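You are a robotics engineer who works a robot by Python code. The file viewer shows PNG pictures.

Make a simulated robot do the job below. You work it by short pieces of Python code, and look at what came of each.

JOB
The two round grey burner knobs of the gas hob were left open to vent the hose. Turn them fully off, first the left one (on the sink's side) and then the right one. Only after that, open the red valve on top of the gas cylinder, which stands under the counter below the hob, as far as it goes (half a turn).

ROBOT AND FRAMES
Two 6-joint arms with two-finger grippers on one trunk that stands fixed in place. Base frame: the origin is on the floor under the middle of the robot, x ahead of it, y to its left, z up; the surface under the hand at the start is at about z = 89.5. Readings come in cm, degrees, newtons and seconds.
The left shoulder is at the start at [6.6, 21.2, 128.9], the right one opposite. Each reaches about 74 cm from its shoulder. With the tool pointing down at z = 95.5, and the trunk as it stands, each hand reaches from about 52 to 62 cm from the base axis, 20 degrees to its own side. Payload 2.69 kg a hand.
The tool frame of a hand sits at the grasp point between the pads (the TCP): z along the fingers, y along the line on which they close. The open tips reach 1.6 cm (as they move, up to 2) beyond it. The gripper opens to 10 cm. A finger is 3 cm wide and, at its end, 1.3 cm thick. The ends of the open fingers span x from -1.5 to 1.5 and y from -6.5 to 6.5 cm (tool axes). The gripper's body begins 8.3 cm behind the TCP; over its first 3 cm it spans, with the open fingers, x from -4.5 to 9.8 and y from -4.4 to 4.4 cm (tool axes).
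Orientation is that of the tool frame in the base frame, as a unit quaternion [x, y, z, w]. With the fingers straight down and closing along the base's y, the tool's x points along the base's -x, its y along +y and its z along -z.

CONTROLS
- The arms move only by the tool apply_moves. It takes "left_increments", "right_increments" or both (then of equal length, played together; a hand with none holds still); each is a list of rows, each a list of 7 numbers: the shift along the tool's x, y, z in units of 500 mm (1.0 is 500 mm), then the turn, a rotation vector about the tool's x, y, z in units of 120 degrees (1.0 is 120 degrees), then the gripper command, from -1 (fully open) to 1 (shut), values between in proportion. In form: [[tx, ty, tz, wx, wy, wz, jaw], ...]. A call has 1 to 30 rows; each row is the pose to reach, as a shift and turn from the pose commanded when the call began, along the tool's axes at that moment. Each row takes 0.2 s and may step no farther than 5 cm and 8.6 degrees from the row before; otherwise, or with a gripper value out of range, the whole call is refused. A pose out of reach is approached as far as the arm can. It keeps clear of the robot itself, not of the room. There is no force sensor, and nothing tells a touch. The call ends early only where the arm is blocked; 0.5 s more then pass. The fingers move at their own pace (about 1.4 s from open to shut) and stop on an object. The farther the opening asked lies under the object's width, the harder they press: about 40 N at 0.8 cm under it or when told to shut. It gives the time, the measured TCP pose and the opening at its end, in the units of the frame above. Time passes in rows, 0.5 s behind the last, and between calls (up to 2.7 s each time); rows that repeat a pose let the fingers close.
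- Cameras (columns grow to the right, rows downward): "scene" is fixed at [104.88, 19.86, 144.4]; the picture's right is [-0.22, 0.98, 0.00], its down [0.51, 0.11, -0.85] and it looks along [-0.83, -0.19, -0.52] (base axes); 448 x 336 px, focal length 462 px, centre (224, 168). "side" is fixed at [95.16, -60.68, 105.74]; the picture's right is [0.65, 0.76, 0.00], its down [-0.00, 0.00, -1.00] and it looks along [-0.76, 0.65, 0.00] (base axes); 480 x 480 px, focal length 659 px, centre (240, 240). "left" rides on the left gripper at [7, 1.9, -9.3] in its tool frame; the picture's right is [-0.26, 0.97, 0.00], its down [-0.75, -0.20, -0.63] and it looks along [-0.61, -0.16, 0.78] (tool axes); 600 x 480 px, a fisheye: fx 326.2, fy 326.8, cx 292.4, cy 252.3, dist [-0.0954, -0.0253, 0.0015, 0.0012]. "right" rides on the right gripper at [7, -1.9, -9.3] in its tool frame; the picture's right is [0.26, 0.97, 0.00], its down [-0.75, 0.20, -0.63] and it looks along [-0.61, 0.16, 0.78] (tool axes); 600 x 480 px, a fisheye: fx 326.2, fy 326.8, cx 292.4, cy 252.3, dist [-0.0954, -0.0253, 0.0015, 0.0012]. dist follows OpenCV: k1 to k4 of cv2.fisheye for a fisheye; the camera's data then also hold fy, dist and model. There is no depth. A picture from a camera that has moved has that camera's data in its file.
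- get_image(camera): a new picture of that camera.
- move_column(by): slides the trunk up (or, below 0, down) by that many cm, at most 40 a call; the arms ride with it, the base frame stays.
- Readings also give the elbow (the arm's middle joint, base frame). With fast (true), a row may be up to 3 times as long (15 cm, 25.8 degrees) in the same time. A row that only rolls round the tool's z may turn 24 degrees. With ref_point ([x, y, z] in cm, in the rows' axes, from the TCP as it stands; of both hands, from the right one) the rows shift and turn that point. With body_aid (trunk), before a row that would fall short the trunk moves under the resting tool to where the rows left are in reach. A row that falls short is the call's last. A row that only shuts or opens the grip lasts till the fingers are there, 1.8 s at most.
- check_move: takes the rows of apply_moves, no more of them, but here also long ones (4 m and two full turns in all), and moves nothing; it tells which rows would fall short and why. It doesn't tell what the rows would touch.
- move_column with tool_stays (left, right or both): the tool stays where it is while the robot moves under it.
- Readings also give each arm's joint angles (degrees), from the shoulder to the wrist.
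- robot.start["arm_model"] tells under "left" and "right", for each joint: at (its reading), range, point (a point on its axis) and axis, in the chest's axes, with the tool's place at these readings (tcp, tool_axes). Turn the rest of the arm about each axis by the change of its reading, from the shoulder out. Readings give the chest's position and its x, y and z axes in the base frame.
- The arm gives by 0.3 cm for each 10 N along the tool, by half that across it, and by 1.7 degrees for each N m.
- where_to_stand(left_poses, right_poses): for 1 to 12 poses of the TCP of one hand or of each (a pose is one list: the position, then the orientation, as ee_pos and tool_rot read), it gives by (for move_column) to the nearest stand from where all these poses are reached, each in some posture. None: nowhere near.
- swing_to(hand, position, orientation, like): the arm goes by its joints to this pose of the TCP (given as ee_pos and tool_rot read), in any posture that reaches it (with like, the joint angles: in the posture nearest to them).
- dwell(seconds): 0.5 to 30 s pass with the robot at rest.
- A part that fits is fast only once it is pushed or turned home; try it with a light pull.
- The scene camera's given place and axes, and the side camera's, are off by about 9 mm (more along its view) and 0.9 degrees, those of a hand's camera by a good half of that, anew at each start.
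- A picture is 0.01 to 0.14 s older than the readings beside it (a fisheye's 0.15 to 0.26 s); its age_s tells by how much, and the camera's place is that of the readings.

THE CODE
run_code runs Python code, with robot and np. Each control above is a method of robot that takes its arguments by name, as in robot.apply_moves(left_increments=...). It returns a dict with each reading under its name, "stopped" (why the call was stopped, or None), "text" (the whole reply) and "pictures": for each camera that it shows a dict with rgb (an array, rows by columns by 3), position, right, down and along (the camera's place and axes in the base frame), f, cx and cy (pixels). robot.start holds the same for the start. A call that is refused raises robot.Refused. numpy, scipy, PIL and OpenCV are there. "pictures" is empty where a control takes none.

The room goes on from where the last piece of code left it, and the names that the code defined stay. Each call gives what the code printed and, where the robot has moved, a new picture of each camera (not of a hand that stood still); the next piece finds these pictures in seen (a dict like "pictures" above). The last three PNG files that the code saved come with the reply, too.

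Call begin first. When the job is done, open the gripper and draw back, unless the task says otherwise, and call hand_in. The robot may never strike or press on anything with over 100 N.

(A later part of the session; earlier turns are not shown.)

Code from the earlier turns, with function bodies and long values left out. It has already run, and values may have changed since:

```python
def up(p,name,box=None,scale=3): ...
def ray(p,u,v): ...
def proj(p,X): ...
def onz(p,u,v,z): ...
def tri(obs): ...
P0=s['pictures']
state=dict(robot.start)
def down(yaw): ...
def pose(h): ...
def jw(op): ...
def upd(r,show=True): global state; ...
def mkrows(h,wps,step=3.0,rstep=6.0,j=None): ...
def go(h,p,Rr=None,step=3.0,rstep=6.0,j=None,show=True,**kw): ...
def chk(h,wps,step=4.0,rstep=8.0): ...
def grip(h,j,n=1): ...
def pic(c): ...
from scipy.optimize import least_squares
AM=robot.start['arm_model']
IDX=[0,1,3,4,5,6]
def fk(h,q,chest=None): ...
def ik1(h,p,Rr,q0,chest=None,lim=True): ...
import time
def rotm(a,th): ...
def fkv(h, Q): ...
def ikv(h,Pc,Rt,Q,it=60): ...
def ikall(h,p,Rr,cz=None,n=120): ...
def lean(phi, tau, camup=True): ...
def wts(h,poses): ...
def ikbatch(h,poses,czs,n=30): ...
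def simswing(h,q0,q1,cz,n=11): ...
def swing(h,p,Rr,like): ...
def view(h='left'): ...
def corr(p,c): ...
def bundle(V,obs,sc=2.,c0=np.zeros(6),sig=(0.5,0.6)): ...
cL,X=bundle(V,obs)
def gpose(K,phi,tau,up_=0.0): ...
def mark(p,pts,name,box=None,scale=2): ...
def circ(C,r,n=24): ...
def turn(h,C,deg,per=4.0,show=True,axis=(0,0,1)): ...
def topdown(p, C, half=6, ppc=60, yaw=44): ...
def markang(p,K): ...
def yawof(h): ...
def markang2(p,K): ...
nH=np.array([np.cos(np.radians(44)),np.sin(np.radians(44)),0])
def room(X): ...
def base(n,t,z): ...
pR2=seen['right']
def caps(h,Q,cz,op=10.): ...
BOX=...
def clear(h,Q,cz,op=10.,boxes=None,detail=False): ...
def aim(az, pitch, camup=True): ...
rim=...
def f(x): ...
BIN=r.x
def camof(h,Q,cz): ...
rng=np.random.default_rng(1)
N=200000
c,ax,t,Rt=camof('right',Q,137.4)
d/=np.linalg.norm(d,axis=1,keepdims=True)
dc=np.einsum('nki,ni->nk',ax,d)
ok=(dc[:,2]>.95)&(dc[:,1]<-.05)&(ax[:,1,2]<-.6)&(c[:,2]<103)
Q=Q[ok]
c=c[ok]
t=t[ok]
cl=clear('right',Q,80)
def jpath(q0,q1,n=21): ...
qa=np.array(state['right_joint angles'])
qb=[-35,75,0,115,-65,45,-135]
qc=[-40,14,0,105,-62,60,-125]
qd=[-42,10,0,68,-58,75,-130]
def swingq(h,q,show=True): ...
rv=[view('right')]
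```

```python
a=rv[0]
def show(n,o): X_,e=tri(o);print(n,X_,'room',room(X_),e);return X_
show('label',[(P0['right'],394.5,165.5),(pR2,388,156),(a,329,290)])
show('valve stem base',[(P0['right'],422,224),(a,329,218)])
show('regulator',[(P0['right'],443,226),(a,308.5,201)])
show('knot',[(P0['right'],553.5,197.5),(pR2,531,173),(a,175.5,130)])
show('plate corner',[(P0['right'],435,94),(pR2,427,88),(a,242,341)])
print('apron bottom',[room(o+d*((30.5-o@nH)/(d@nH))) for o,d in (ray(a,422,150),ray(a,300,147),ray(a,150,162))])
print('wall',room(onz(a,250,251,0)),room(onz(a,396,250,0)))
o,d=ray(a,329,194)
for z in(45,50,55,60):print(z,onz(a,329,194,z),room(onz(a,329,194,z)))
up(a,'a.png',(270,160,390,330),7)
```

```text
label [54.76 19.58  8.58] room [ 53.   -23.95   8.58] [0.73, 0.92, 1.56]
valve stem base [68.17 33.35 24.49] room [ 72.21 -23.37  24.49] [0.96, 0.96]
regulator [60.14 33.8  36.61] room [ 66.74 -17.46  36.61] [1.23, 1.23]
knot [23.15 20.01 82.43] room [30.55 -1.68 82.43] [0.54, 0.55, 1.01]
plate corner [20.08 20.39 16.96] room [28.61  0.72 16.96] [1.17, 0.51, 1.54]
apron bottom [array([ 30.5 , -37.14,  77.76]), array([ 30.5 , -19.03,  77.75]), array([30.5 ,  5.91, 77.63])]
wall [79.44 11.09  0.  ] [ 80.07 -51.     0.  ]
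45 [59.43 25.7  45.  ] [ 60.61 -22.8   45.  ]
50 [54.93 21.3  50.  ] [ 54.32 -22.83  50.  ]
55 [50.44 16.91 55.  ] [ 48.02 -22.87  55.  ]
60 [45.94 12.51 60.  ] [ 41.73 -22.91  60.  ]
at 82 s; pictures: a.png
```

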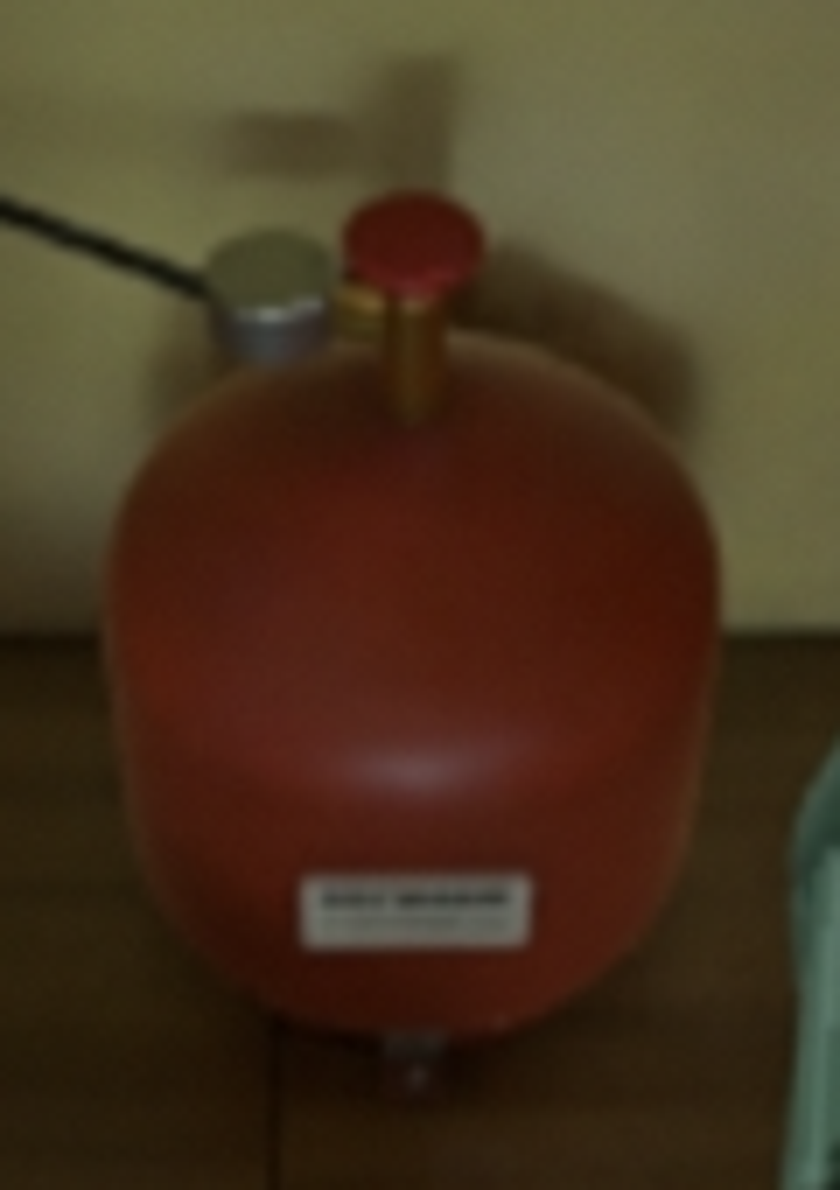

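```python
BOX['plate']=None;del BOX['plate']
def selfclear(h,Q,cz,op=10.):
    P,Rr,N=caps(h,Q,cz,op);m=np.array([n not in('sh','ua') for n in N]);P=P[:,m];Rr=Rr[m];best=np.full(len(P),99.)
    for lo,hi in (([-15,-15,cz-16],[14,15,cz+9]),([-22,-11,0],[-1,11,cz]),([-30,-22,0],[21,22,17.5])):
        d=np.linalg.norm(np.maximum(np.maximum(np.array(lo)-P,P-np.array(hi)),0),axis=2)-Rr
        best=np.minimum(best,d.min(1))
    return best
q0=np.array(state['left_joint angles'])
W=[q0,[0,18,0,118,-145,100,-70],[-40,14,0,125,-145,90,-70],[-45,10,0,85,-145,70,-70],[-30,8,0,55,-140,45,-70]]
for a,b in zip(W[:-1],W[1:]):
    simswing('left',a,b,137.3,4);cl,who=clear('left',jpath(a,b),137.3,6,detail=True);print(cl.min(),who[cl.argmin()],selfclear('left',jpath(a,b),137.3,6).min())
for cz in range(137,85,-6): print(cz,clear('left',W[-1],cz,6,detail=True),selfclear('left',W[-1],cz,6),clear('right',state['right_joint angles'],cz,detail=True))
```

```text
0.0 tcp [ 46.  12. 104.] z [ 0.   -0.37 -0.93] cam [ 46.   8. 115.] elb [ 25.  27. 115.] wr [ 46.  20. 123.]
0.3 tcp [ 43.  14. 102.] z [ 0.08 -0.35 -0.93] cam [ 42.   9. 113.] elb [ 20.  28. 112.] wr [ 41.  21. 121.]
0.7 tcp [ 39.  15. 101.] z [ 0.16 -0.32 -0.93] cam [ 38.  11. 112.] elb [ 15.  29. 111.] wr [ 36.  22. 120.]
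1.0 tcp [ 35.  16. 100.] z [ 0.23 -0.29 -0.93] cam [ 33.  11. 111.] elb [ 10.  30. 110.] wr [ 30.  22. 119.]
2.143261180485822 f1/hob 11.811676749833904
0.0 tcp [ 35.  16. 100.] z [ 0.23 -0.29 -0.93] cam [ 33.  11. 111.] elb [ 10.  30. 110.] wr [ 30.  22. 119.]
0.3 tcp [28. 16. 96.] z [ 0.13 -0.31 -0.94] cam [ 28.  12. 107.] elb [  3.  29. 110.] wr [ 25.  23. 116.]
0.7 tcp [20. 16. 94.] z [ 0.04 -0.33 -0.94] cam [ 22.  12. 105.] elb [ -4.  28. 111.] wr [ 19.  23. 113.]
1.0 tcp [12. 16. 93.] z [-0.05 -0.35 -0.94] cam [ 16.  12. 104.] elb [-11.  27. 115.] wr [ 13.  23. 112.]
-0.6611697480975421 f2/hob 7.086598992072735
0.0 tcp [12. 16. 93.] z [-0.05 -0.35 -0.94] cam [ 16.  12. 104.] elb [-11.  27. 115.] wr [ 13.  23. 112.]
0.3 tcp [ 8. 17. 88.] z [-0.14 -0.37 -0.92] cam [14. 14. 98.] elb [-11.  26. 115.] wr [ 11.  24. 107.]
0.7 tcp [ 3. 17. 83.] z [-0.23 -0.38 -0.89] cam [11. 14. 93.] elb [-12.  25. 115.] wr [  8.  25. 102.]
1.0 tcp [-3. 17. 80.] z [-0.32 -0.4  -0.86] cam [ 6. 15. 88.] elb [-13.  24. 116.] wr [ 3. 25. 98.]
4.7397259112296215 bd/apron 1.3304822483066618
0.0 tcp [-3. 17. 80.] z [-0.32 -0.4  -0.86] cam [ 6. 15. 88.] elb [-13.  24. 116.] wr [ 3. 25. 98.]
0.3 tcp [-1. 17. 77.] z [-0.26 -0.39 -0.89] cam [ 7. 15. 85.] elb [-10.  24. 114.] wr [ 4. 25. 95.]
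0.7 tcp [ 1. 17. 74.] z [-0.2  -0.36 -0.91] cam [ 9. 16. 82.] elb [ -8.  24. 113.] wr [ 5. 25. 92.]
1.0 tcp [ 2. 18. 71.] z [-0.15 -0.32 -0.93] cam [11. 17. 80.] elb [ -6.  24. 111.] wr [ 5. 24. 90.]
3.6181317798980244 wr/apron 1.3304822483066618
137 (array([3.62]), ['wr/apron']) [2.3] (array([8.22]), ['f1/right'])
131 (array([3.62]), ['wr/apron']) [2.3] (array([7.83]), ['bd/right'])
125 (array([3.62]), ['wr/apron']) [2.3] (array([7.83]), ['bd/right'])
119 (array([4.87]), ['wr/bin']) [2.3] (array([7.83]), ['bd/right'])
113 (array([1.21]), ['wr/bin']) [2.3] (array([7.83]), ['bd/right'])
107 (array([-0.15]), ['fb/bin']) [2.3] (array([7.83]), ['bd/right'])
101 (array([-1.11]), ['fb/bin']) [2.3] (array([7.83]), ['bd/right'])
95 (array([-2.3]), ['fa/bin']) [2.3] (array([7.83]), ['bd/right'])
89 (array([-2.3]), ['fa/bin']) [1.87] (array([7.83]), ['bd/right'])
at 82 s; pictures: none, as the robot has not moved
```

```python
del BOX['bin']
CYL={'bin':([-29,32],18,0,62),'gas':([62,28],16,0,37),'pipe':(base(62,13,0)[:2],6,45,80)}
def dists(h,Q,cz,op=10.,selfc=True):
    Q=np.atleast_2d(np.array(Q,float));cz=np.broadcast_to(np.array(cz,float),(len(Q),))
    P,Rr,N=caps(h,Q,0.,op);P0_=P.copy();P=P+np.c_[np.zeros((len(Q),2)),cz][:,None];Pm=room(P);D={}
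    def bx(Pp,lo,hi):
        e=np.maximum(np.array(lo)-Pp,Pp-np.array(hi))
        return np.linalg.norm(np.maximum(e,0),axis=2)+np.minimum(e.max(2),0)
    for k,(lo,hi) in BOX.items(): D[k]=bx(Pm,lo,hi)-Rr
    for k,(c,r,z0,z1) in CYL.items():
        e=np.stack([np.linalg.norm(P[...,:2]-c,axis=2)-r,np.maximum(z0-P[...,2],P[...,2]-z1)],-1)
        D[k]=np.linalg.norm(np.maximum(e,0),axis=2)+np.minimum(e.max(2),0)-Rr
    if selfc:
        far=np.array([99. if n in('sh','ua') else 0 for n in N])
        D['chest']=bx(P0_,[-15,-15,-16],[14,15,9])-Rr+far
        D['column']=bx(P,[-22,-11,0],[-1,11,140])-Rr+far
        D['plate']=bx(P,[-30,-22,0],[21,22,17.5])-Rr
    return D,N
def report(h,Q,cz,op=10.,skip=()):
    D,N=dists(h,Q,cz,op);out=[]
    for k,d in D.items():
        if k in skip: continue
        i=np.unravel_index(d.argmin(),d.shape)
        if d[i]<7: out.append('%s/%s %.1f@%d'%(N[i[1]],k,d[i],i[0]))
    return out
for V_ in ([62,28,44],[55,21,50]):
  for cz in (60,66,72,78,84):
    keys=[(tau,phi) for tau in (20,40,60) for phi in (140,170,200,230)]
    res=ikbatch('left',[(np.array(V_,float),lean(phi,tau)) for tau,phi in keys],[cz]*len(keys),40)
    for k,o in zip(keys,res):
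        for q in o: print(V_,cz,k,np.round(q[IDX]).astype(int).tolist(),report('left',q,cz,6,skip=('gas',)))
```

```text
.1@0', 'ua/top -2.9@0', 'ua/sink -6.7@0']
[62, 28, 44] 84 (60, 170) [23, 20, 45, -103, 19, -64] ['ua/apron -0.9@0', 'ua/top 2.0@0', 'ua/sink 0.2@0']
[62, 28, 44] 84 (60, 170) [22, 11, 68, 26, -30, 164] ['ua/apron 0.4@0', 'ua/top 2.6@0', 'ua/sink 2.5@0']
[62, 28, 44] 84 (60, 200) [24, 14, 68, 162, 37, 38] ['ua/apron -0.2@0', 'ua/top 2.3@0', 'ua/sink 1.5@0']
[62, 28, 44] 84 (60, 200) [25, 2, 50, -52, -27, -115] ['ua/apron 1.2@0', 'ua/top 3.0@0', 'ua/sink 4.0@0']
[62, 28, 44] 84 (60, 230) [46, -2, 10, -74, -51, -66] ['ua/apron -1.8@0', 'ua/top 1.0@0', 'bd/right 6.7@0', 'ua/sink -0.5@0']
[62, 28, 44] 84 (60, 230) [40, 4, 47, 129, 60, 77] ['ua/apron -1.5@0', 'ua/top 1.2@0', 'bd/right 6.7@0', 'ua/sink -0.0@0']
[55, 21, 50] 60 (40, 140) [48, 43, 88, -115, 96, -17] ['wr/sink 1.4@0', 'fa/pipe 3.4@0']
[55, 21, 50] 60 (40, 170) [48, 37, 104, -138, 106, 15] ['wr/sink 0.5@0', 'fa/pipe 6.6@0']
[55, 21, 50] 60 (60, 140) [33, 48, 95, -104, 69, -21] ['wr/sink 6.5@0', 'fa/pipe 1.0@0']
[55, 21, 50] 60 (60, 170) [35, 41, 117, -142, 84, 20] ['wr/sink 4.9@0', 'fa/pipe 5.5@0']
[55, 21, 50] 60 (60, 170) [35, 8, 128, 9, -101, -172] ['wr/sink 6.6@0']
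[55, 21, 50] 60 (60, 200) [40, -14, 114, -38, -94, -168] []
[55, 21, 50] 60 (60, 230) [48, -17, 89, -64, -97, -138] ['wr/right 2.5@0']
[55, 21, 50] 60 (60, 230) [46, -6, 114, 123, 110, 22] ['bd/right 6.5@0']
[55, 21, 50] 66 (20, 140) [52, 33, 79, -134, 112, -24] ['cam/right 6.7@0', 'wr/sink 1.3@0']
[55, 21, 50] 66 (40, 140) [39, 40, 89, -119, 90, -21] ['wr/sink 1.4@0', 'fa/pipe 3.6@0']
[55, 21, 50] 66 (40, 170) [39, 34, 105, -143, 99, 12] ['wr/sink 0.6@0']
[55, 21, 50] 66 (40, 200) [43, -7, 106, -24, -110, -160] ['wr/sink 6.4@0']
[55, 21, 50] 66 (40, 230) [49, -11, 87, -42, -111, -133] ['wr/right 3.2@0']
[55, 21, 50] 66 (60, 140) [26, 43, 94, -107, 64, -29] ['wr/sink 6.6@0', 'fb/pipe 2.5@0']
[55, 21, 50] 66 (60, 170) [26, 35, 116, -148, 76, 14] ['wr/sink 5.3@0']
[55, 21, 50] 66 (60, 200) [30, -18, 111, -39, -81, -166] ['fa/chest 5.3@0']
[55, 21, 50] 66 (60, 230) [39, -20, 86, -66, -88, -131] ['wr/right 2.9@0', 'fa/chest 6.3@0']
[55, 21, 50] 66 (60, 230) [37, -10, 112, 123, 100, 28] ['bd/right 6.5@0']
[55, 21, 50] 72 (20, 140) [45, 31, 79, -137, 106, -27] ['ua/apron 3.5@0', 'cam/right 6.7@0', 'wr/sink 1.1@0']
[55, 21, 50] 72 (20, 170) [44, 27, 88, -150, 109, 3] ['ua/apron 3.8@0', 'cam/right 6.6@0', 'fb/sink 1.3@0']
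[55, 21, 50] 72 (40, 140) [33, 36, 88, -122, 84, -27] ['ua/apron 4.3@0', 'wr/sink 1.4@0', 'fa/pipe 4.5@0']
[55, 21, 50] 72 (40, 140) [31, 21, 110, 43, -99, 168] ['sh/apron 4.5@0', 'wr/sink 1.3@0']
[55, 21, 50] 72 (40, 170) [31, 30, 104, -148, 91, 7] ['sh/apron 4.5@0', 'wr/sink 0.8@0']
[55, 21, 50] 72 (40, 200) [34, -10, 103, -26, -98, -160] ['sh/apron 4.4@0', 'wr/sink 6.4@0']
[55, 21, 50] 72 (40, 230) [42, -13, 84, -44, -102, -129] ['sh/apron 4.2@0', 'wr/right 3.4@0']
[55, 21, 50] 72 (40, 230) [40, 4, 102, 150, 115, 41] ['sh/apron 4.3@0', 'bd/right 6.7@0', 'ua/sink 6.4@0']
[55, 21, 50] 72 (60, 140) [21, 37, 89, -108, 59, -39] ['sh/apron 4.7@0', 'ua/sink 5.2@0', 'fb/pipe 3.7@0']
[55, 21, 50] 72 (60, 140) [19, 26, 114, 52, -72, 164] ['sh/apron 4.8@0', 'wr/sink 5.2@0']
[55, 21, 50] 72 (60, 170) [18, 29, 112, -152, 66, 8] ['sh/apron 4.8@0', 'wr/sink 5.9@0']
[55, 21, 50] 72 (60, 200) [20, 6, 119, 163, 83, 20] ['sh/apron 4.7@0', 'wr/sink 5.4@0']
[55, 21, 50] 72 (60, 200) [21, -20, 106, -40, -68, -162] ['sh/apron 4.7@0', 'fa/chest 4.4@0']
[55, 21, 50] 72 (60, 230) [32, -20, 81, -68, -80, -122] ['sh/apron 4.5@0', 'wr/right 3.6@0', 'fa/chest 5.0@0']
[55, 21, 50] 72 (60, 230) [29, -12, 107, 123, 90, 36] ['sh/apron 4.5@0', 'bd/right 6.5@0', 'fa/chest 6.2@0']
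[55, 21, 50] 78 (20, 140) [39, 27, 76, -141, 98, -31] ['ua/apron -0.3@0', 'ua/top 3.5@0', 'cam/right 6.7@0', 'ua/sink -1.0@0']
[55, 21, 50] 78 (20, 140) [38, 11, 92, 25, -110, 158] ['ua/apron 1.5@0', 'sh/top 3.9@0', 'cam/right 6.7@0', 'ua/sink 2.1@0']
[55, 21, 50] 78 (20, 170) [37, 24, 85, -154, 101, 0] ['ua/apron 0.3@0', 'ua/top 3.8@0', 'cam/right 6.6@0', 'ua/sink -0.0@0']
[55, 21, 50] 78 (20, 200) [39, -2, 88, -9, -108, -152] ['ua/apron 2.5@0', 'sh/top 3.9@0', 'ua/sink 4.4@0']
[55, 21, 50] 78 (20, 230) [44, -5, 78, -18, -109, -123] ['ua/apron 2.3@0', 'sh/top 3.8@0', 'wr/right 4.5@0', 'ua/sink 4.1@0']
[55, 21, 50] 78 (40, 140) [27, 32, 83, -125, 77, -34] ['ua/apron 0.9@0', 'sh/top 4.2@0', 'ua/sink 0.6@0', 'fa/pipe 5.9@0']
[55, 21, 50] 78 (40, 140) [26, 17, 104, 38, -91, 160] ['ua/apron 2.3@0', 'sh/top 4.2@0', 'wr/sink 1.2@0']
[55, 21, 50] 78 (40, 170) [24, 25, 99, -153, 82, 2] ['ua/apron 1.9@0', 'sh/top 4.2@0', 'wr/sink 1.1@0']
[55, 21, 50] 78 (40, 200) [27, -12, 97, -27, -86, -157] ['sh/apron 3.4@0', 'sh/top 4.2@0', 'wr/sink 6.4@0', 'fa/chest 6.0@0']
[55, 21, 50] 78 (40, 230) [35, -14, 78, -45, -92, -123] ['sh/apron 3.3@0', 'sh/top 4.0@0', 'wr/right 3.9@0', 'fa/chest 6.7@0']
[55, 21, 50] 78 (40, 230) [34, 1, 97, 149, 104, 45] ['ua/apron 2.6@0', 'sh/top 4.0@0', 'bd/right 6.8@0', 'ua/sink 4.7@0']
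[55, 21, 50] 78 (60, 140) [17, 31, 81, -106, 54, -51] ['ua/apron 2.1@0', 'sh/top 4.4@0', 'ua/sink 2.7@0', 'fb/pipe 4.8@0']
[55, 21, 50] 78 (60, 140) [15, 21, 107, 51, -66, 153] ['ua/apron 2.8@0', 'sh/top 4.4@0', 'wr/sink 4.3@0']
[55, 21, 50] 78 (60, 170) [12, 24, 104, -154, 54, 0] ['ua/apron 2.9@0', 'sh/top 4.5@0', 'ua/sink 5.0@0']
[55, 21, 50] 78 (60, 200) [14, 3, 112, 160, 70, 22] ['sh/apron 3.7@0', 'sh/top 4.5@0', 'wr/sink 5.3@0']
[55, 21, 50] 78 (60, 200) [15, -19, 97, -42, -55, -155] ['sh/apron 3.7@0', 'sh/top 4.4@0', 'fa/chest 4.7@0']
[55, 21, 50] 78 (60, 230) [27, -20, 73, -71, -72, -112] ['sh/apron 3.5@0', 'sh/top 4.2@0', 'wr/right 4.5@0', 'fa/chest 4.7@0']
[55, 21, 50] 78 (60, 230) [24, -12, 100, 122, 82, 44] ['sh/apron 3.5@0', 'sh/top 4.2@0', 'bd/right 6.5@0', 'fa/chest 5.7@0']
[55, 21, 50] 84 (20, 140) [35, 24, 70, -144, 89, -36] ['ua/apron -2.7@0', 'ua/top -0.2@0', 'cam/right 6.7@0', 'ua/sink -3.9@0']
[55, 21, 50] 84 (20, 140) [34, 8, 84, 21, -99, 153] ['ua/apron -0.9@0', 'ua/top 1.6@0', 'cam/right 6.7@0', 'ua/sink 0.1@0']
[55, 21, 50] 84 (20, 170) [33, 20, 79, -157, 91, -4] ['ua/apron -2.0@0', 'ua/top 0.5@0', 'cam/right 6.6@0', 'ua/sink -2.5@0']
[55, 21, 50] 84 (20, 200) [34, -3, 81, -10, -96, -151] ['ua/apron 0.8@0', 'ua/top 2.7@0', 'ua/sink 3.1@0']
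[55, 21, 50] 84 (20, 230) [39, -6, 70, -19, -98, -120] ['ua/apron 0.2@0', 'ua/top 2.4@0', 'wr/right 4.7@0', 'ua/sink 2.7@0']
[55, 21, 50] 84 (40, 140) [24, 27, 75, -127, 69, -43] ['ua/apron -1.7@0', 'ua/top 1.0@0', 'ua/sink -1.7@0', 'fb/pipe 6.8@0']
[55, 21, 50] 84 (40, 140) [22, 13, 96, 35, -82, 152] ['ua/apron 0.0@0', 'ua/top 2.4@0', 'wr/sink 1.1@0']
[55, 21, 50] 84 (40, 170) [20, 21, 92, -156, 70, -3] ['ua/apron -0.5@0', 'ua/top 2.2@0', 'ua/sink 0.9@0']
[55, 21, 50] 84 (40, 200) [22, -12, 89, -28, -74, -153] ['ua/apron 3.2@0', 'sh/top 3.5@0', 'wr/sink 6.4@0', 'fa/chest 5.6@0']
[55, 21, 50] 84 (40, 230) [31, -14, 70, -46, -82, -116] ['ua/apron 2.6@0', 'sh/top 3.4@0', 'wr/right 4.5@0', 'ua/sink 6.4@0', 'fa/chest 6.1@0']
[55, 21, 50] 84 (40, 230) [30, 0, 89, 148, 93, 50] ['ua/apron 0.9@0', 'ua/top 2.8@0', 'bd/right 6.8@0', 'ua/sink 3.3@0']
[55, 21, 50] 84 (60, 140) [15, 25, 70, -102, 49, -67] ['ua/apron -0.5@0', 'ua/top 2.3@0', 'ua/sink 0.8@0', 'fb/pipe 5.9@0']
[55, 21, 50] 84 (60, 140) [13, 18, 97, 53, -59, 142] ['ua/apron 0.7@0', 'ua/top 2.9@0', 'ua/sink 3.2@0']
[55, 21, 50] 84 (60, 170) [9, 19, 93, -152, 41, -10] ['ua/apron 1.2@0', 'ua/top 3.2@0', 'ua/sink 4.0@0']
[55, 21, 50] 84 (60, 170) [8, -3, 101, 6, -50, 170] ['sh/apron 3.8@0', 'sh/top 3.8@0', 'wr/sink 6.4@0']
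[55, 21, 50] 84 (60, 200) [10, 1, 102, 157, 57, 26] ['ua/apron 3.1@0', 'sh/top 3.8@0', 'wr/sink 5.1@0']
[55, 21, 50] 84 (60, 200) [11, -16, 85, -48, -43, -143] ['sh/apron 3.8@0', 'sh/top 3.8@0', 'fa/chest 5.4@0']
[55, 21, 50] 84 (60, 230) [25, -17, 61, -74, -66, -99] ['sh/apron 3.5@0', 'sh/top 3.5@0', 'wr/right 5.7@0', 'fa/chest 4.9@0']
[55, 21, 50] 84 (60, 230) [22, -11, 89, 121, 74, 55] ['ua/apron 3.2@0', 'sh/top 3.5@0', 'bd/right 6.5@0', 'fa/chest 5.7@0']
at 82 s; pictures: none, as the robot has not moved
```

```python
def optpath(h,Wp,czs,op=6.,marg=6.,fixend=True,skip=(),sub=4,freecz=False,q2min=6):
    Wp=np.array(Wp,float);czs=np.array(czs,float);K=len(Wp);nf=K-2 if fixend else K-1
    rg=np.array(AM[h]['range'])[IDX];lo=rg[:,0]+8;hi=rg[:,1]-6;lo[1]=q2min;lo[4]=22
    lo=np.tile(lo,nf);hi=np.tile(hi,nf)
    def un(x):
        Wn=Wp.copy();Wn[1:1+nf][:,IDX]=x.reshape(nf,6);return Wn
    s_=np.linspace(0,K-1,(K-1)*sub+1)
    def dense(Wn): return np.stack([np.interp(s_,np.arange(K),Wn[:,j]) for j in range(7)],1),np.interp(s_,np.arange(K),czs)
    def f(x):
        Wn=un(x);Q,cz=dense(Wn);D,N=dists(h,Q,cz,op);m=np.array([n!='sh' for n in N])
        res=[np.maximum((marg if k not in('chest','column') else 4.)-d[:,m].min(1),0) for k,d in D.items() if k not in skip]
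        return np.r_[np.concatenate(res),0.02*np.diff(Wn,axis=0).ravel(),0.01*(Wn-Wp).ravel()]
    x0=np.clip(Wp[1:1+nf][:,IDX].ravel(),lo+.01,hi-.01)
    r=least_squares(f,x0,bounds=(lo,hi),max_nfev=40,diff_step=None,x_scale=10.)
    Wn=un(r.x);Q,cz=dense(Wn);return Wn,Q,cz
t0=time.time()
Wp=[q0,[5,20,0,128,-140,100,-70],[-35,14,0,135,-145,90,-70],[-45,10,0,100,-145,70,-60],[-30,8,0,70,-140,45,-40],[-25,8,0,65,-140,45,-40],[-20,8,0,65,-140,45,-40],[-12,8,0,70,-140,40,-30]]
czs=[137.3,137.3,137.3,137.3,137.3,125,112,100]
Wn,Q,cz=optpath('left',Wp,czs,fixend=False)
print(time.time()-t0)
for w,c in zip(Wn,czs):
    t,Rt,pts=fk('left',w,[0,0,c]);print(c,w.round(0),'tcp',t.round(0),'z',Rt.apply([0,0,1]).round(1),'elb',pts[3].round(0),'wr',pts[5].round(0))
print(report('left',Q,cz,6))
```

```text
5.4527692794799805
137.3 [  30.   15.    0.   84. -141.  108.  -74.] tcp [ 46.  12. 104.] z [ 0.  -0.4 -0.9] elb [ 25.  27. 115.] wr [ 46.  20. 123.]
137.3 [   7.   14.    0.  111. -127.   98.  -70.] tcp [ 36.   9. 105.] z [ 0.2 -0.6 -0.8] elb [ 13.  28. 110.] wr [ 33.  22. 121.]
137.3 [ -22.   10.    0.  119. -121.   88.  -65.] tcp [ 24.   8. 101.] z [ 0.1 -0.7 -0.7] elb [ -2.  26. 110.] wr [ 21.  23. 114.]
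137.3 [ -47.    9.    0.  102. -126.   71.  -57.] tcp [ 8. 12. 88.] z [ 0.  -0.6 -0.8] elb [-13.  23. 116.] wr [  8.  25. 104.]
137.3 [ -46.   10.    0.   80. -132.   45.  -50.] tcp [ 3. 19. 78.] z [ 0.1 -0.3 -0.9] elb [-13.  24. 116.] wr [ 2. 26. 97.]
125 [ -41.    9.    0.   67. -136.   37.  -45.] tcp [ 1. 20. 61.] z [ 0.  -0.2 -1. ] elb [-11.  24. 102.] wr [ 1. 25. 81.]
112 [ -33.    7.    0.   61. -139.   41.  -41.] tcp [ 5. 17. 47.] z [-0.  -0.3 -1. ] elb [-7. 24. 87.] wr [ 6. 24. 66.]
100 [ -24.    8.    0.   63. -139.   42.  -38.] tcp [16. 18. 36.] z [ 0.1 -0.3 -0.9] elb [-3. 25. 73.] wr [13. 24. 55.]
['cam/apron 6.0@17', 'cam/top 6.0@17', 'f2/hob 6.0@6', 'fa/bin 6.9@28', 'fa/chest 4.5@12', 'f1/column 4.0@18']
at 82 s; pictures: none, as the robot has not moved
```

```python
for w in Wn[1:5]: swingq('left',w)
lv=[view('left')];up(lv[0],'a.png',None,2)
```

```text
left stopped None [36.32, 8.56, 105.53] [6.5, 13.7, 0.0, 110.9, -126.9, 97.6, -70.6] joint err 0.3 chest [-0.05, -0.04, 137.33]
left stopped None [23.77, 7.75, 101.17] [-22.7, 9.5, 0.0, 118.8, -121.1, 88.0, -65.5] joint err 0.4 chest [-0.07, -0.03, 137.33]
left stopped None [8.26, 11.58, 88.39] [-46.8, 8.6, 0.0, 101.7, -125.4, 71.0, -57.9] joint err 0.5 chest [-0.04, -0.03, 137.33]
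left stopped None [3.43, 18.54, 78.02] [-45.7, 9.9, 0.0, 80.1, -131.2, 45.3, -50.4] joint err 0.6 chest [-0.09, -0.06, 137.33]
at 88 s; pictures: scene, left, side, a.png
```

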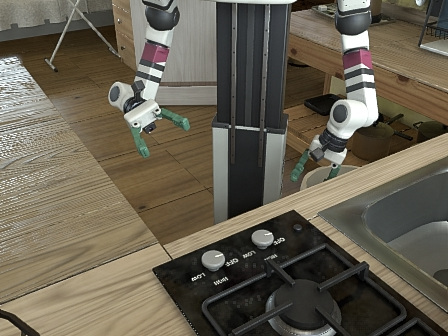

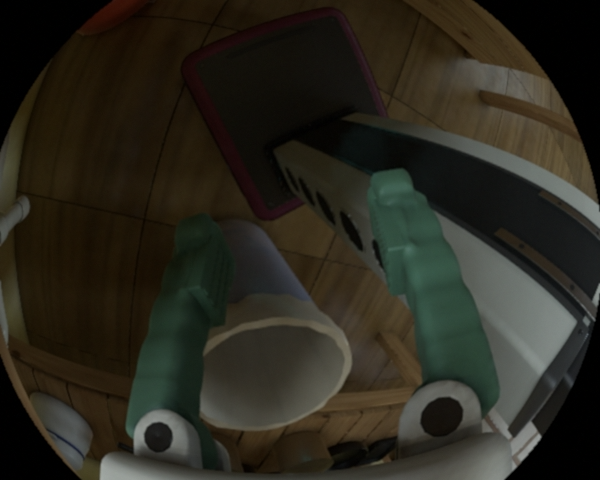

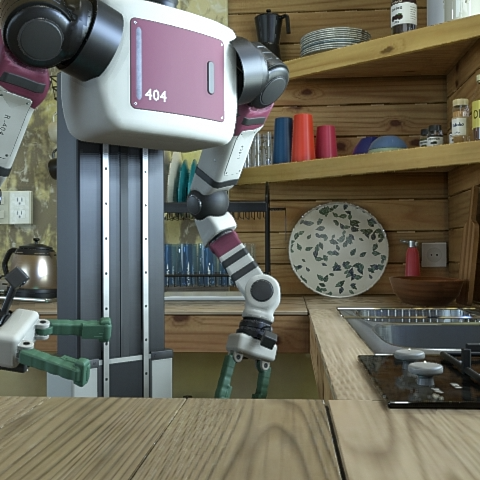

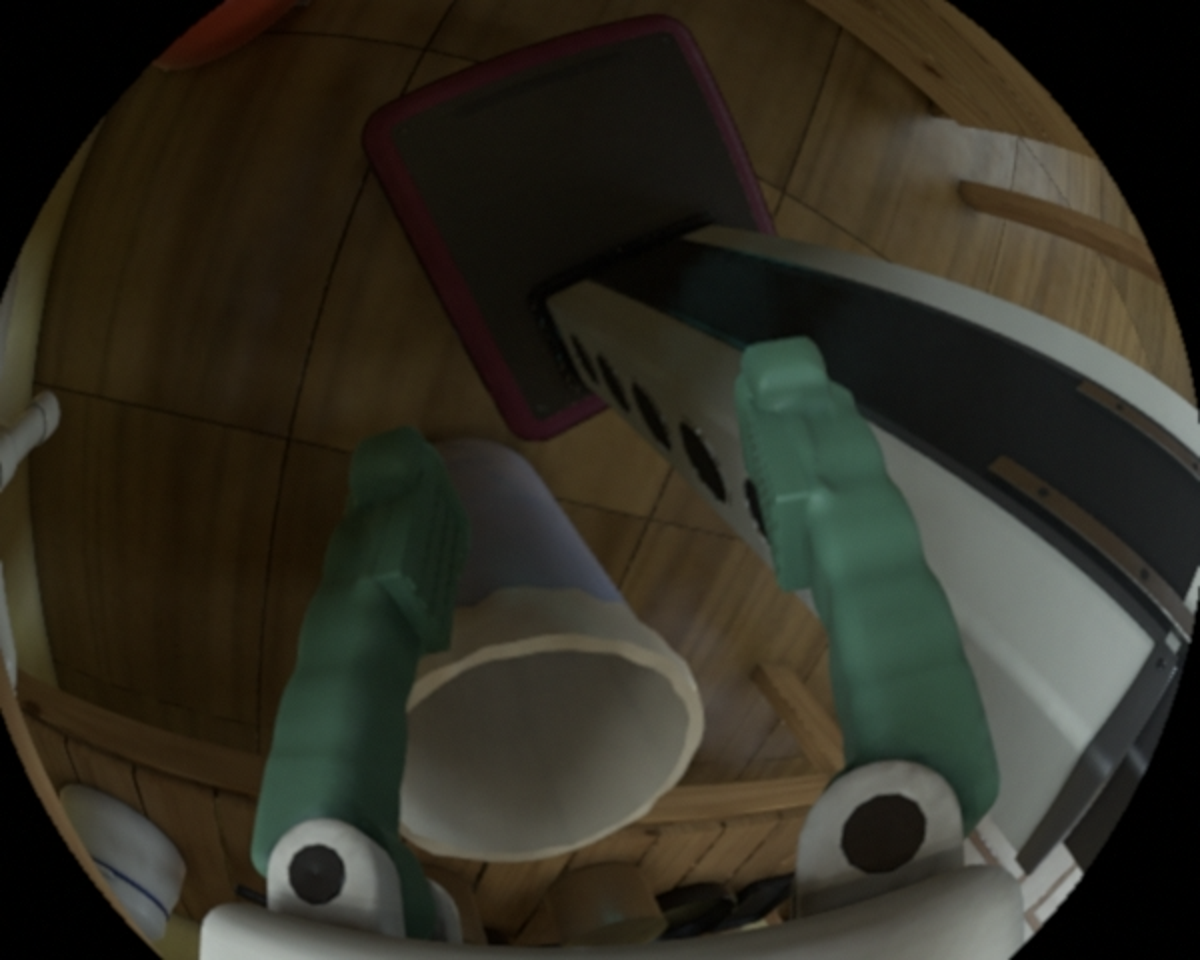

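```python
b=corr(lv[0],cL)
rim2=rim+[(b,[(u/2,w/2) for u,w in((410,690),(560,637),(690,675),(702,735),(600,835),(500,860),(410,838))])]*2
def f(x):
    C=np.array(circ(x[:3],x[3],600));res=[]
    for p,uv in rim2:
        U=proj(p,C)
        for a_ in uv: res.append(np.linalg.norm(U-a_,axis=1).min())
    return np.array(res)
r=least_squares(f,BIN,loss='soft_l1',diff_step=1e-2);print(r.x,r.fun.round(1))
print('leg',onz(b,482,97,0),room(onz(b,482,97,0)),'panel end',room(onz(b,470,58,0)),room(onz(b,410,2,0)))
print('plate corners',[onz(b,u,w,16) for u,w in((183,66),(336,9),(265,219))],'column',onz(b,275,149,17),onz(b,355,113,17))
print('pipe foot',room(onz(b,25,204,0)))
```

```text
[-33.44  32.39  53.75  15.51] [ 0.6  3.7  5.5  0.2  7.   0.9  3.9  2.8 11.3  4.9  2.5  0.6  4.8  2.2
  1.8  0.9  2.5  5.4  5.3  0.7  0.7  0.8  0.5  1.1  0.3  0.7  0.7  0.7
  0.8  0.5  1.1  0.3  0.7]
leg [-26.   -85.39   0.  ] [-78.02 -43.36   0.  ] panel end [-65.03 -56.79   0.  ] [-29.45 -61.17   0.  ]
plate corners [array([19.95, 17.8 , 16.  ]), array([ 19.84, -22.24,  16.  ]), array([-23.53,  18.25,  16.  ])] column [-8.74  8.51 17.  ] [ -9.25 -13.52  17.  ]
pipe foot [74.02 46.04  0.  ]
at 88 s; pictures: none, as the robot has not moved
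```

```python
CYL['bin']=([-32,32],18,0,59)
def mind(h,Q,cz,op,skip=()):
    D,N=dists(h,Q,cz,op);m=np.array([n!='sh' for n in N])
    return min(d[:,m].min() for k,d in D.items() if k not in skip+('chest','column'))
def step(w,czn,op=6.,need=3.5,skip=()):
    qn=np.array(state['left_joint angles']);c0=state['chest position'][2];n=11;cs=np.linspace(c0,czn,n)
    A=(np.r_[jpath(qn,w,n),[w]*n],np.r_[[c0]*n,cs]);B=(np.r_[[qn]*n,jpath(qn,w,n)],np.r_[cs,[czn]*n])
    dA,dB=mind('left',*A,op,skip),mind('left',*B,op,skip);dr=mind('right',[state['right_joint angles']]*n,cs,state['right_opening'])
    print('clearance arm-first %.1f trunk-first %.1f right %.1f'%(dA,dB,dr))
    if max(dA,dB)<need or dr<need: raise RuntimeError('too tight')
    def tr():
        if abs(czn-c0)>.3:
            r=upd(robot.move_column(by=float(czn-state['chest position'][2])),False)
            if r['stopped']: raise RuntimeError(r['text'])
    if dA>=dB: swingq('left',w);tr()
    else: tr();swingq('left',w)
    print('chest',state['chest position'],'L',state['left_ee_pos'],'R',state['right_ee_pos'])
for w,c in zip(Wn[5:],czs[5:]):
    step(w,c);rv.append(view('right'))
up(rv[-1],'a.png',None,2)
```

```text
clearance arm-first 6.0 trunk-first 5.6 right 7.8
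left stopped None [1.27, 19.77, 73.62] [-40.7, 8.6, 0.0, 66.5, -135.4, 36.9, -45.7] joint err 1.2 chest [-0.07, 0.0, 137.33]
chest [0.04, 0.02, 125.21] L [1.34, 19.83, 61.26] R [13.65, -17.18, 80.13]
clearance arm-first 4.1 trunk-first 6.8 right 7.8
left stopped None [5.22, 17.56, 46.78] [-32.8, 6.9, 0.0, 61.5, -138.5, 40.7, -41.2] joint err 0.2 chest [-0.01, 0.01, 112.06]
chest [-0.01, 0.01, 112.06] L [5.22, 17.56, 46.78] R [13.66, -17.25, 66.79]
clearance arm-first 4.2 trunk-first 6.7 right 7.8
left stopped None [15.67, 18.26, 35.46] [-23.7, 8.0, 0.0, 63.3, -139.3, 42.5, -38.0] joint err 0.4 chest [0.03, 0.14, 99.9]
chest [0.03, 0.14, 99.9] L [15.67, 18.26, 35.46] R [13.53, -17.15, 54.88]
at 98 s; pictures: scene, right, left, side, a.png
```

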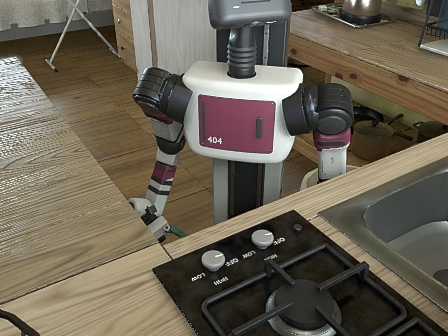

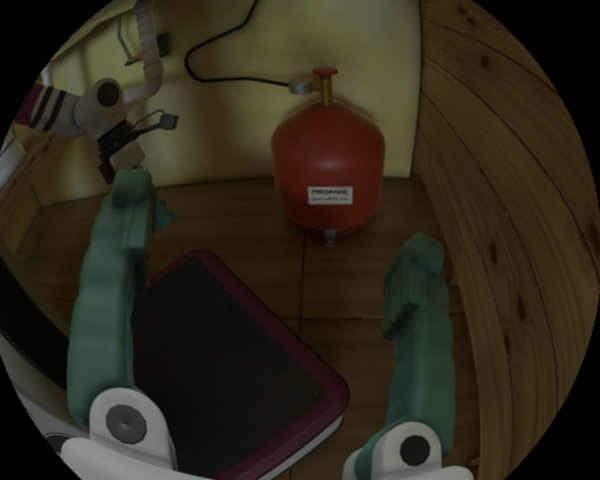

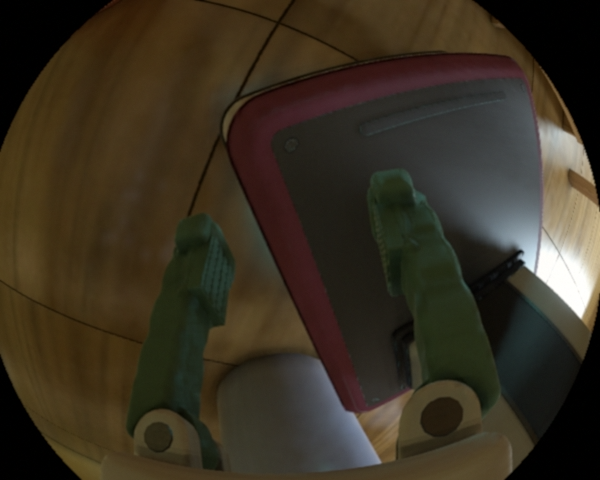

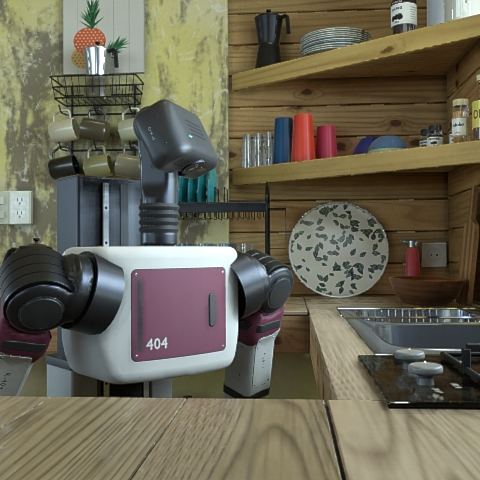

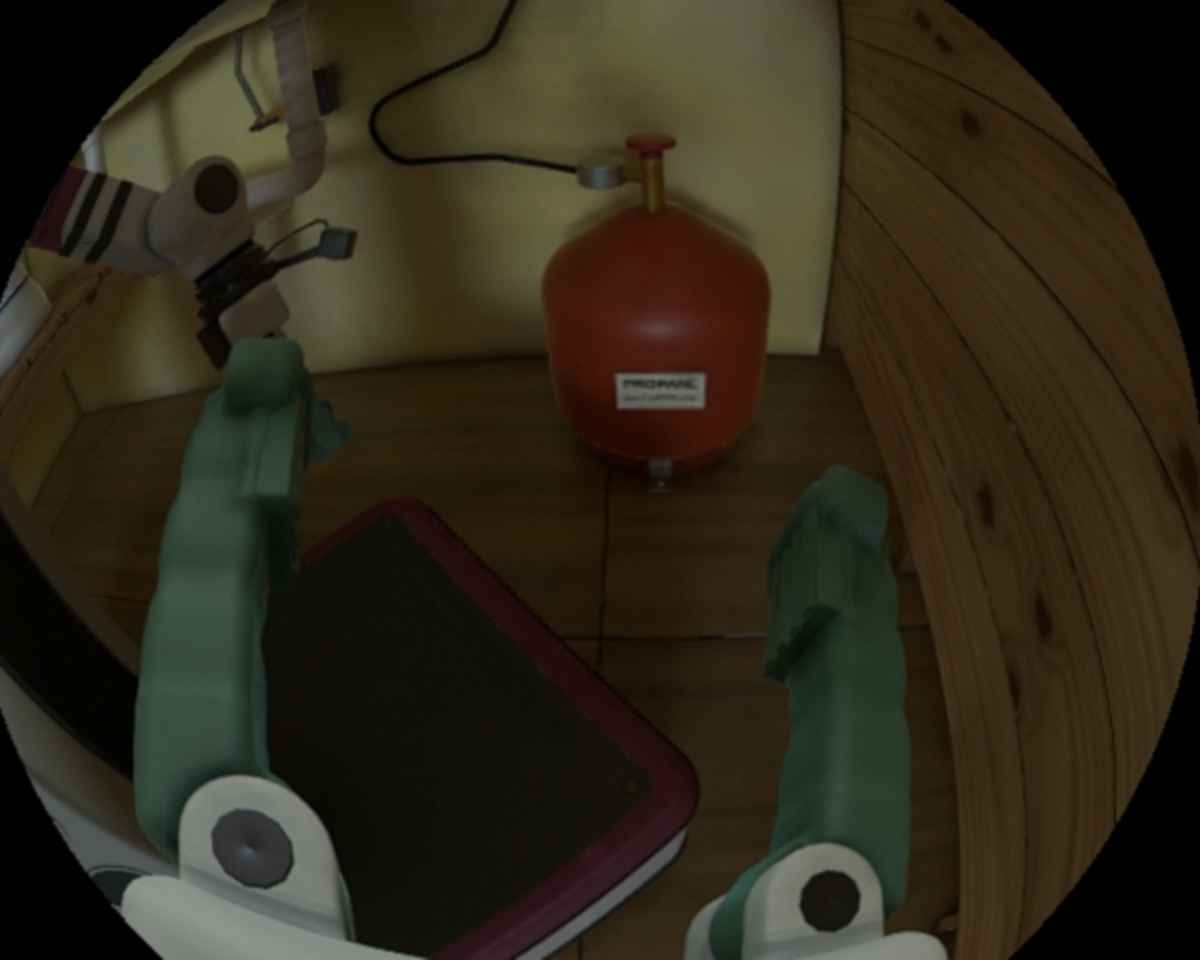

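```python
a0,a3=rv[0],rv[3]
VV=show('valve',[(a0,329,194.5),(a3,325,70.5)])
show('stem base',[(a0,329,219),(a3,327,104)])
show('regulator top',[(a0,308.5,198.5),(a3,300.5,82)])
show('label',[(a0,329,290),(a3,330,195.5)])
show('pipe bend',[(a0,187,203),(a3,153,84)])
show('hose bend',[(a0,210,163),(a3,186,61)])
print('panel',[room(onz(a3,u,w,0)) for u,w in((420,175),(455,275),(478,400))])
print('valve width',np.linalg.norm(np.subtract(*[o+d*np.linalg.norm(VV-o) for o,d in(ray(a3,313,71),ray(a3,337.5,71))])))
BOX['right']=([-200,-200,77],[100,-37,89.8]);BOX['panel']=([-200,-200,0],[100,-50,89.8])
qr=np.array([-38,12,0,88,-85,62,-115.])
Qr=jpath(state['right_joint angles'],qr)
print(report('right',Qr,99.9));simswing('right',Qr[0],qr,99.9,3)
c,ax,t,Rt=camof('right',qr[None],99.9);print(c,ax)
```

```text
valve [61.28 27.28 42.89] room [ 63.03 -22.94  42.89] [0.17, 0.17]
stem base [60.64 26.74 34.06] room [ 62.2  -22.89  34.06] [0.23, 0.23]
regulator top [59.22 33.87 38.94] room [ 66.12 -16.77  38.94] [0.23, 0.23]
label [50.73 17.15 16.62] room [ 48.41 -22.9   16.62] [0.24, 0.24]
pipe bend [28.56 50.49 47.74] room [55.62 16.48 47.74] [0.46, 0.46]
hose bend [43.7  63.67 47.86] room [75.66 15.44 47.86] [0.11, 0.11]
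panel [array([ 81.88, -55.39,   0.  ]), array([ 38.01, -56.31,   0.  ]), array([  3.35, -57.09,   0.  ])]
valve width 5.604334105287499
['fa/chest 6.3@0']
0.0 tcp [ 14. -17.  55.] z [ 0.64  0.75 -0.16] cam [ 11. -25.  64.] elb [-11. -24.  77.] wr [  0. -33.  58.]
0.5 tcp [ 17. -15.  55.] z [ 0.52  0.81 -0.29] cam [ 15. -22.  65.] elb [-10. -25.  77.] wr [  6. -32.  61.]
1.0 tcp [ 20. -14.  55.] z [ 0.46  0.78 -0.43] cam [ 18. -19.  66.] elb [-10. -26.  76.] wr [ 10. -30.  64.]
[[ 15.96 -18.36  65.83]] [[[ 0.89 -0.45  0.14]
  [-0.35 -0.83 -0.42]
  [ 0.3   0.33 -0.9 ]]]
at 98 s; pictures: none, as the robot has not moved
```

```python
for p,az,pi in (([24,-15,70],45,-25),([25,-16,68],40,-20),([22,-17,70],45,-25)):
    q,e=ik1('right',np.array(p,float),aim(az,pi),state['right_joint angles'])
    Qr=jpath(state['right_joint angles'],q)
    print(q.round(0),e,report('right',Qr,99.9),report('right',[q]*4,[99,90,80,68]))
```

```text
[ -35.    1.    0.   85.  -46.   83. -138.] 1.8084371014009023e-14 ['f1/right 6.1@20', 'fa/chest 5.5@20', 'fa/column 4.2@20'] ['f1/right 6.9@0', 'fa/chest 5.5@0', 'fa/column 4.2@0', 'wr/plate 3.6@3']
[ -35.    1.    0.   84.  -45.   77. -141.] 2.7390801826010105e-14 ['fa/chest 5.5@20', 'fa/column 4.3@20'] ['fa/chest 5.5@0', 'fa/column 4.3@0', 'wr/plate 3.4@3']
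[ -37.    4.    0.   84.  -42.   85. -139.] 3.726198811911343e-11 ['f1/right 6.1@20', 'fa/chest 5.8@20', 'fa/column 5.7@20'] ['f1/right 6.9@0', 'fa/chest 5.8@0', 'fa/column 5.7@0', 'wr/plate 4.3@3']
at 98 s; pictures: none, as the robot has not moved
```

```python
qr=np.array([-38,8,0,95,-45,75,-135.])
Qr=jpath(state['right_joint angles'],qr)
print(report('right',Qr,99.9),report('right',[qr]*4,[99,90,80,68]))
swingq('right',qr)
rv.append(view('right'));up(rv[-1],'a.png',None,2)
```

```text
['f1/right 3.2@20', 'fa/chest 6.3@0'] ['f1/right 4.0@0', 'fa/chest 6.6@0']
right stopped None [23.86, -17.38, 72.08] [-38.1, 7.7, 0.0, 95.3, -45.5, 74.7, -134.7] joint err 0.5 chest [0.06, 0.14, 99.89]
at 100 s; pictures: scene, right, side, a.png
```

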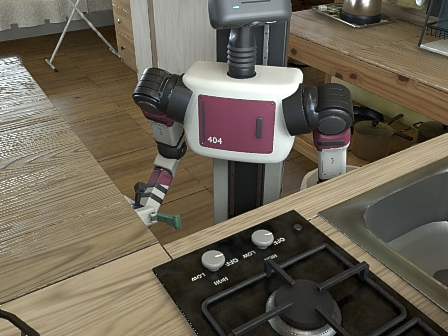

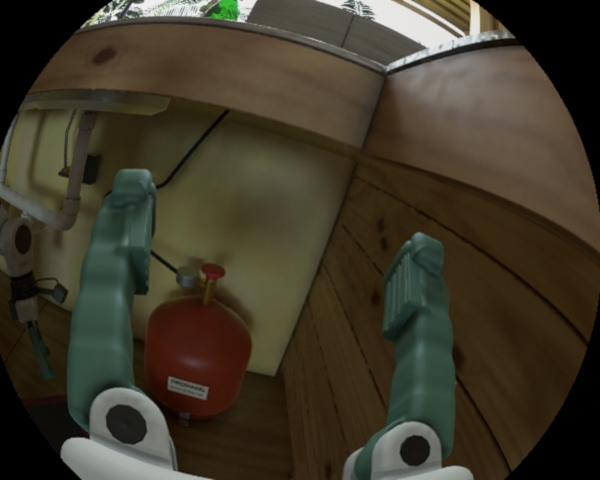

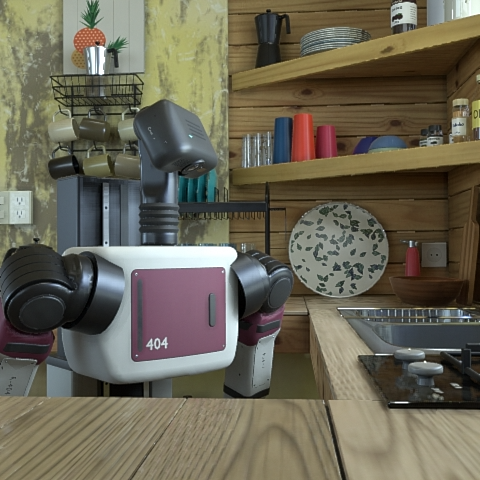

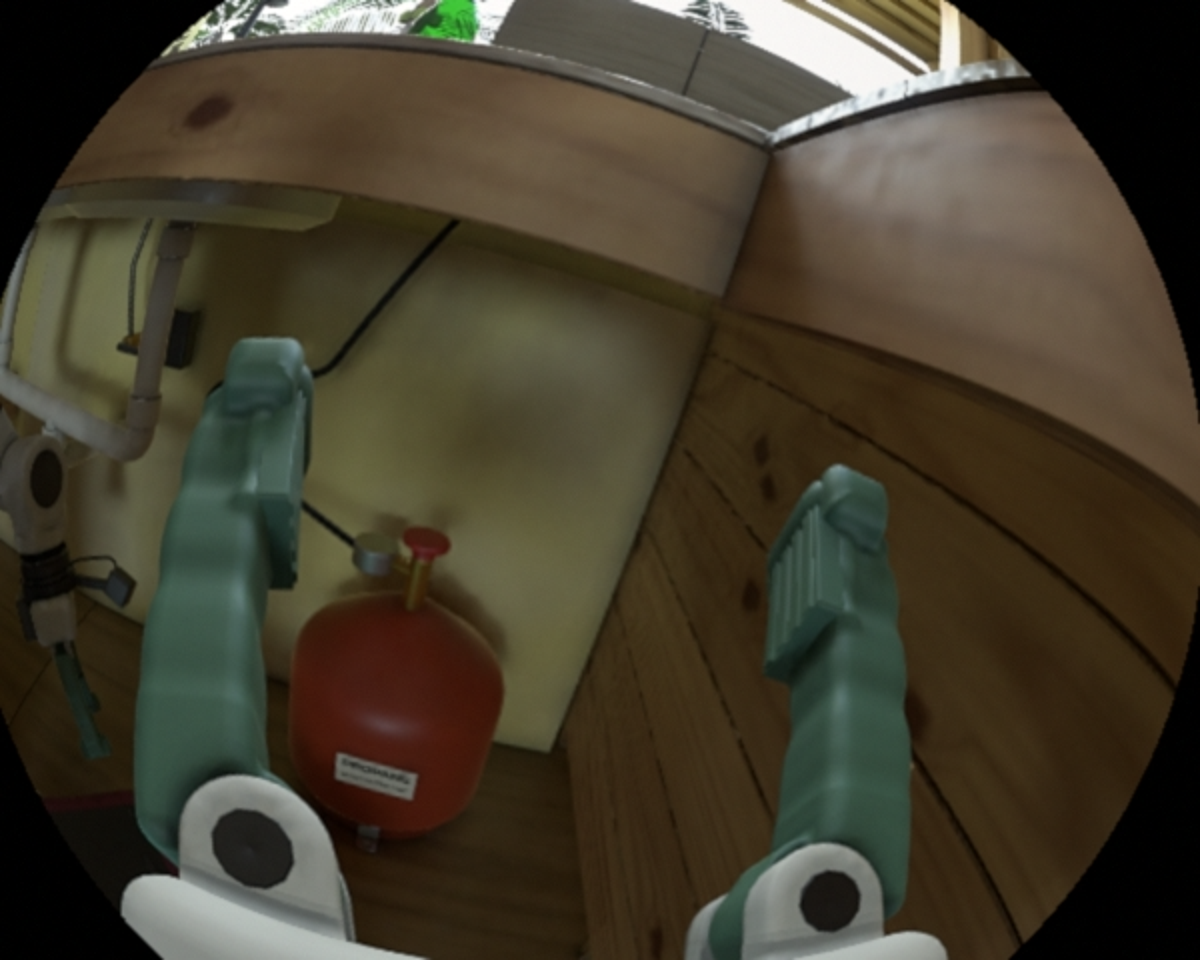

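```python
a4=rv[4]
VV=show('valve',[(a0,329,194.5),(a3,325,70.5),(a4,213,270)])
show('hose kink',[(a3,245,24),(a4,163,184)])
show('pipe bend',[(a0,187,203),(a3,153,84),(a4,65,222)])
BOX['sink']=([36,-6,73.5],[76,60,89]);BOX['wall']=([74,-200,0],[200,200,89])
CYL['pipe']=(base(56,16.5,0)[:2],4,44,80);CYL['gas']=(VV[:2],15,0,33);CYL['reg']=([59.2,33.9],3.5,35,40)
phis=np.arange(110,265,5)
for br,seed in (('A',[40,20,0,60,-140,80,-30]),('B',[40,0,0,60,-10,-80,150])):
 for cz in (62,66,70,74):
  for tau in (20,30,40,50):
    poses=[gpose(VV,ph,tau) for ph in phis]
    Ps=np.array([p-[0.05,0,cz] for p,_ in poses]);Rs=np.array([r.as_matrix() for _,r in poses])
    Q=np.array([seed for ph in phis],float);Q[:,6]=np.clip(Q[:,6]+phis-150,-170,170)
    Q,e=ikv('left',Ps,Rs,Q,60);ok=(e<0.05)&(Q[:,3]>8)
    if ok.any(): print(br,cz,tau,phis[ok].min(),phis[ok].max(),ok.sum(),Q[ok][0][IDX].round(0),Q[ok][-1][IDX].round(0),'clear %.1f'%mind('left',Q[ok],cz,7,('gas','reg')))
```

```text
valve [61.18 27.28 42.84] room [ 62.96 -22.87  42.84] [0.13, 0.25, 0.21]
hose kink [56.5  50.43 56.4 ] room [75.67 -2.98 56.4 ] [0.36, 0.36]
pipe bend [28.28 50.32 47.47] room [55.3  16.56 47.47] [0.43, 0.75, 0.8]
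A 62 20 110 210 21 [  69.   36.   25. -136.   98.  -82.] [  58.   29.   66. -164.  107.   31.] clear 0.0
A 62 30 110 200 19 [  65.   39.   25. -125.   95.  -85.] [  50.   30.   81. -163.  102.   25.] clear -0.9
A 62 40 110 195 18 [  62.   40.   21. -114.   92.  -90.] [  42.   30.   91. -163.   95.   23.] clear -1.5
A 62 50 110 190 17 [  61.   40.   15. -103.   91.  -97.] [  35.   32.   98. -162.   84.   21.] clear -1.6
A 66 20 110 205 20 [  66.   35.   23. -136.   93.  -85.] [  53.   28.   66. -163.  101.   26.] clear 0.2
A 66 30 110 195 18 [  63.   37.   21. -125.   90.  -89.] [  45.   29.   79. -161.   95.   20.] clear -0.6
A 66 40 110 190 17 [  61.   38.   15. -114.   88.  -96.] [  37.   30.   89. -160.   87.   18.] clear -0.9
A 66 50 115 185 15 [  53.   39.   23. -101.   85.  -93.] [  30.   31.   94. -159.   74.   15.] clear -0.4
A 70 20 110 200 19 [  65.   33.   15. -137.   85.  -89.] [  49.   27.   64. -162.   95.   21.] clear 0.6
A 70 30 110 195 18 [  64.   35.   10. -125.   83.  -96.] [  41.   27.   77. -163.   89.   19.] clear 0.1
A 70 40 115 190 16 [  55.   36.   20. -112.   82.  -92.] [  34.   27.   86. -163.   80.   17.] clear 0.2
A 70 50 115 185 15 [  55.   36.    9. -101.   80. -104.] [  27.   28.   91. -161.   67.   13.] clear 0.5
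A 74 20 115 200 18 [  64.   31.    9. -136.   77.  -88.] [  46.   25.   60. -164.   88.   20.] clear -2.0
A 74 30 115 190 16 [  60.   33.    9. -124.   76.  -94.] [  38.   26.   72. -161.   81.   13.] clear -1.6
A 74 40 120 185 14 [  51.   34.   20. -111.   75.  -91.] [  30.   26.   80. -160.   71.   10.] clear 0.3
A 74 50 120 185 14 [  51.   34.   10.  -98.   74. -104.] [  24.   25.   86. -163.   60.   11.] clear 0.3
B 62 20 110 155 10 [  65.   27.   52.   44. -109.  120.] [  54.   23.   76.   31. -110.  170.] clear 2.9
B 62 30 110 150 9 [  61.   32.   56.   56. -105.  121.] [  47.   27.   87.   40. -102.  169.] clear 1.5
B 62 40 110 150 9 [  57.   35.   56.   68. -100.  120.] [ 40.  30.  95.  45. -92. 171.] clear 0.3
B 62 50 110 150 9 [ 55.  38.  54.  79. -95. 116.] [ 33.  32. 100.  49. -80. 171.] clear -0.8
B 66 20 110 155 10 [  62.   26.   50.   42. -104.  117.] [  51.   21.   75.   29. -104.  168.] clear 2.9
B 66 30 110 155 10 [  58.   30.   53.   54. -101.  117.] [ 43.  23.  86.  34. -98. 170.] clear 1.5
B 66 40 110 155 10 [ 55.  33.  52.  66. -96. 115.] [ 36.  25.  94.  37. -88. 171.] clear 0.3
B 66 50 110 155 10 [ 54.  36.  47.  77. -92. 109.] [ 29.  27.  99.  40. -76. 171.] clear -0.8
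B 70 20 110 160 11 [ 60.  24.  44.  40. -98. 113.] [ 47.  18.  72.  24. -98. 170.] clear 2.9
B 70 30 110 160 11 [ 57.  28.  46.  52. -95. 112.] [ 39.  20.  84.  27. -92. 172.] clear 1.5
B 70 40 110 155 10 [ 55.  31.  44.  64. -91. 108.] [ 33.  23.  90.  35. -82. 168.] clear 0.3
B 70 50 110 160 11 [ 57.  34.  32.  75. -88.  98.] [ 26.  21.  96.  32. -70. 171.] clear -0.8
B 74 20 110 160 11 [ 61.  22.  32.  39. -89. 108.] [ 45.  17.  67.  22. -92. 168.] clear -0.1
B 74 30 110 160 11 [ 59.  26.  33.  51. -87. 104.] [ 37.  18.  79.  25. -85. 169.] clear -0.3
B 74 40 115 160 10 [ 51.  29.  44.  63. -85. 109.] [ 30.  18.  86.  28. -76. 169.] clear 1.0
B 74 50 115 160 10 [ 52.  32.  34.  75. -81.  99.] [ 24.  19.  90.  31. -64. 167.] clear 0.4
at 100 s; pictures: none, as the robot has not moved
```

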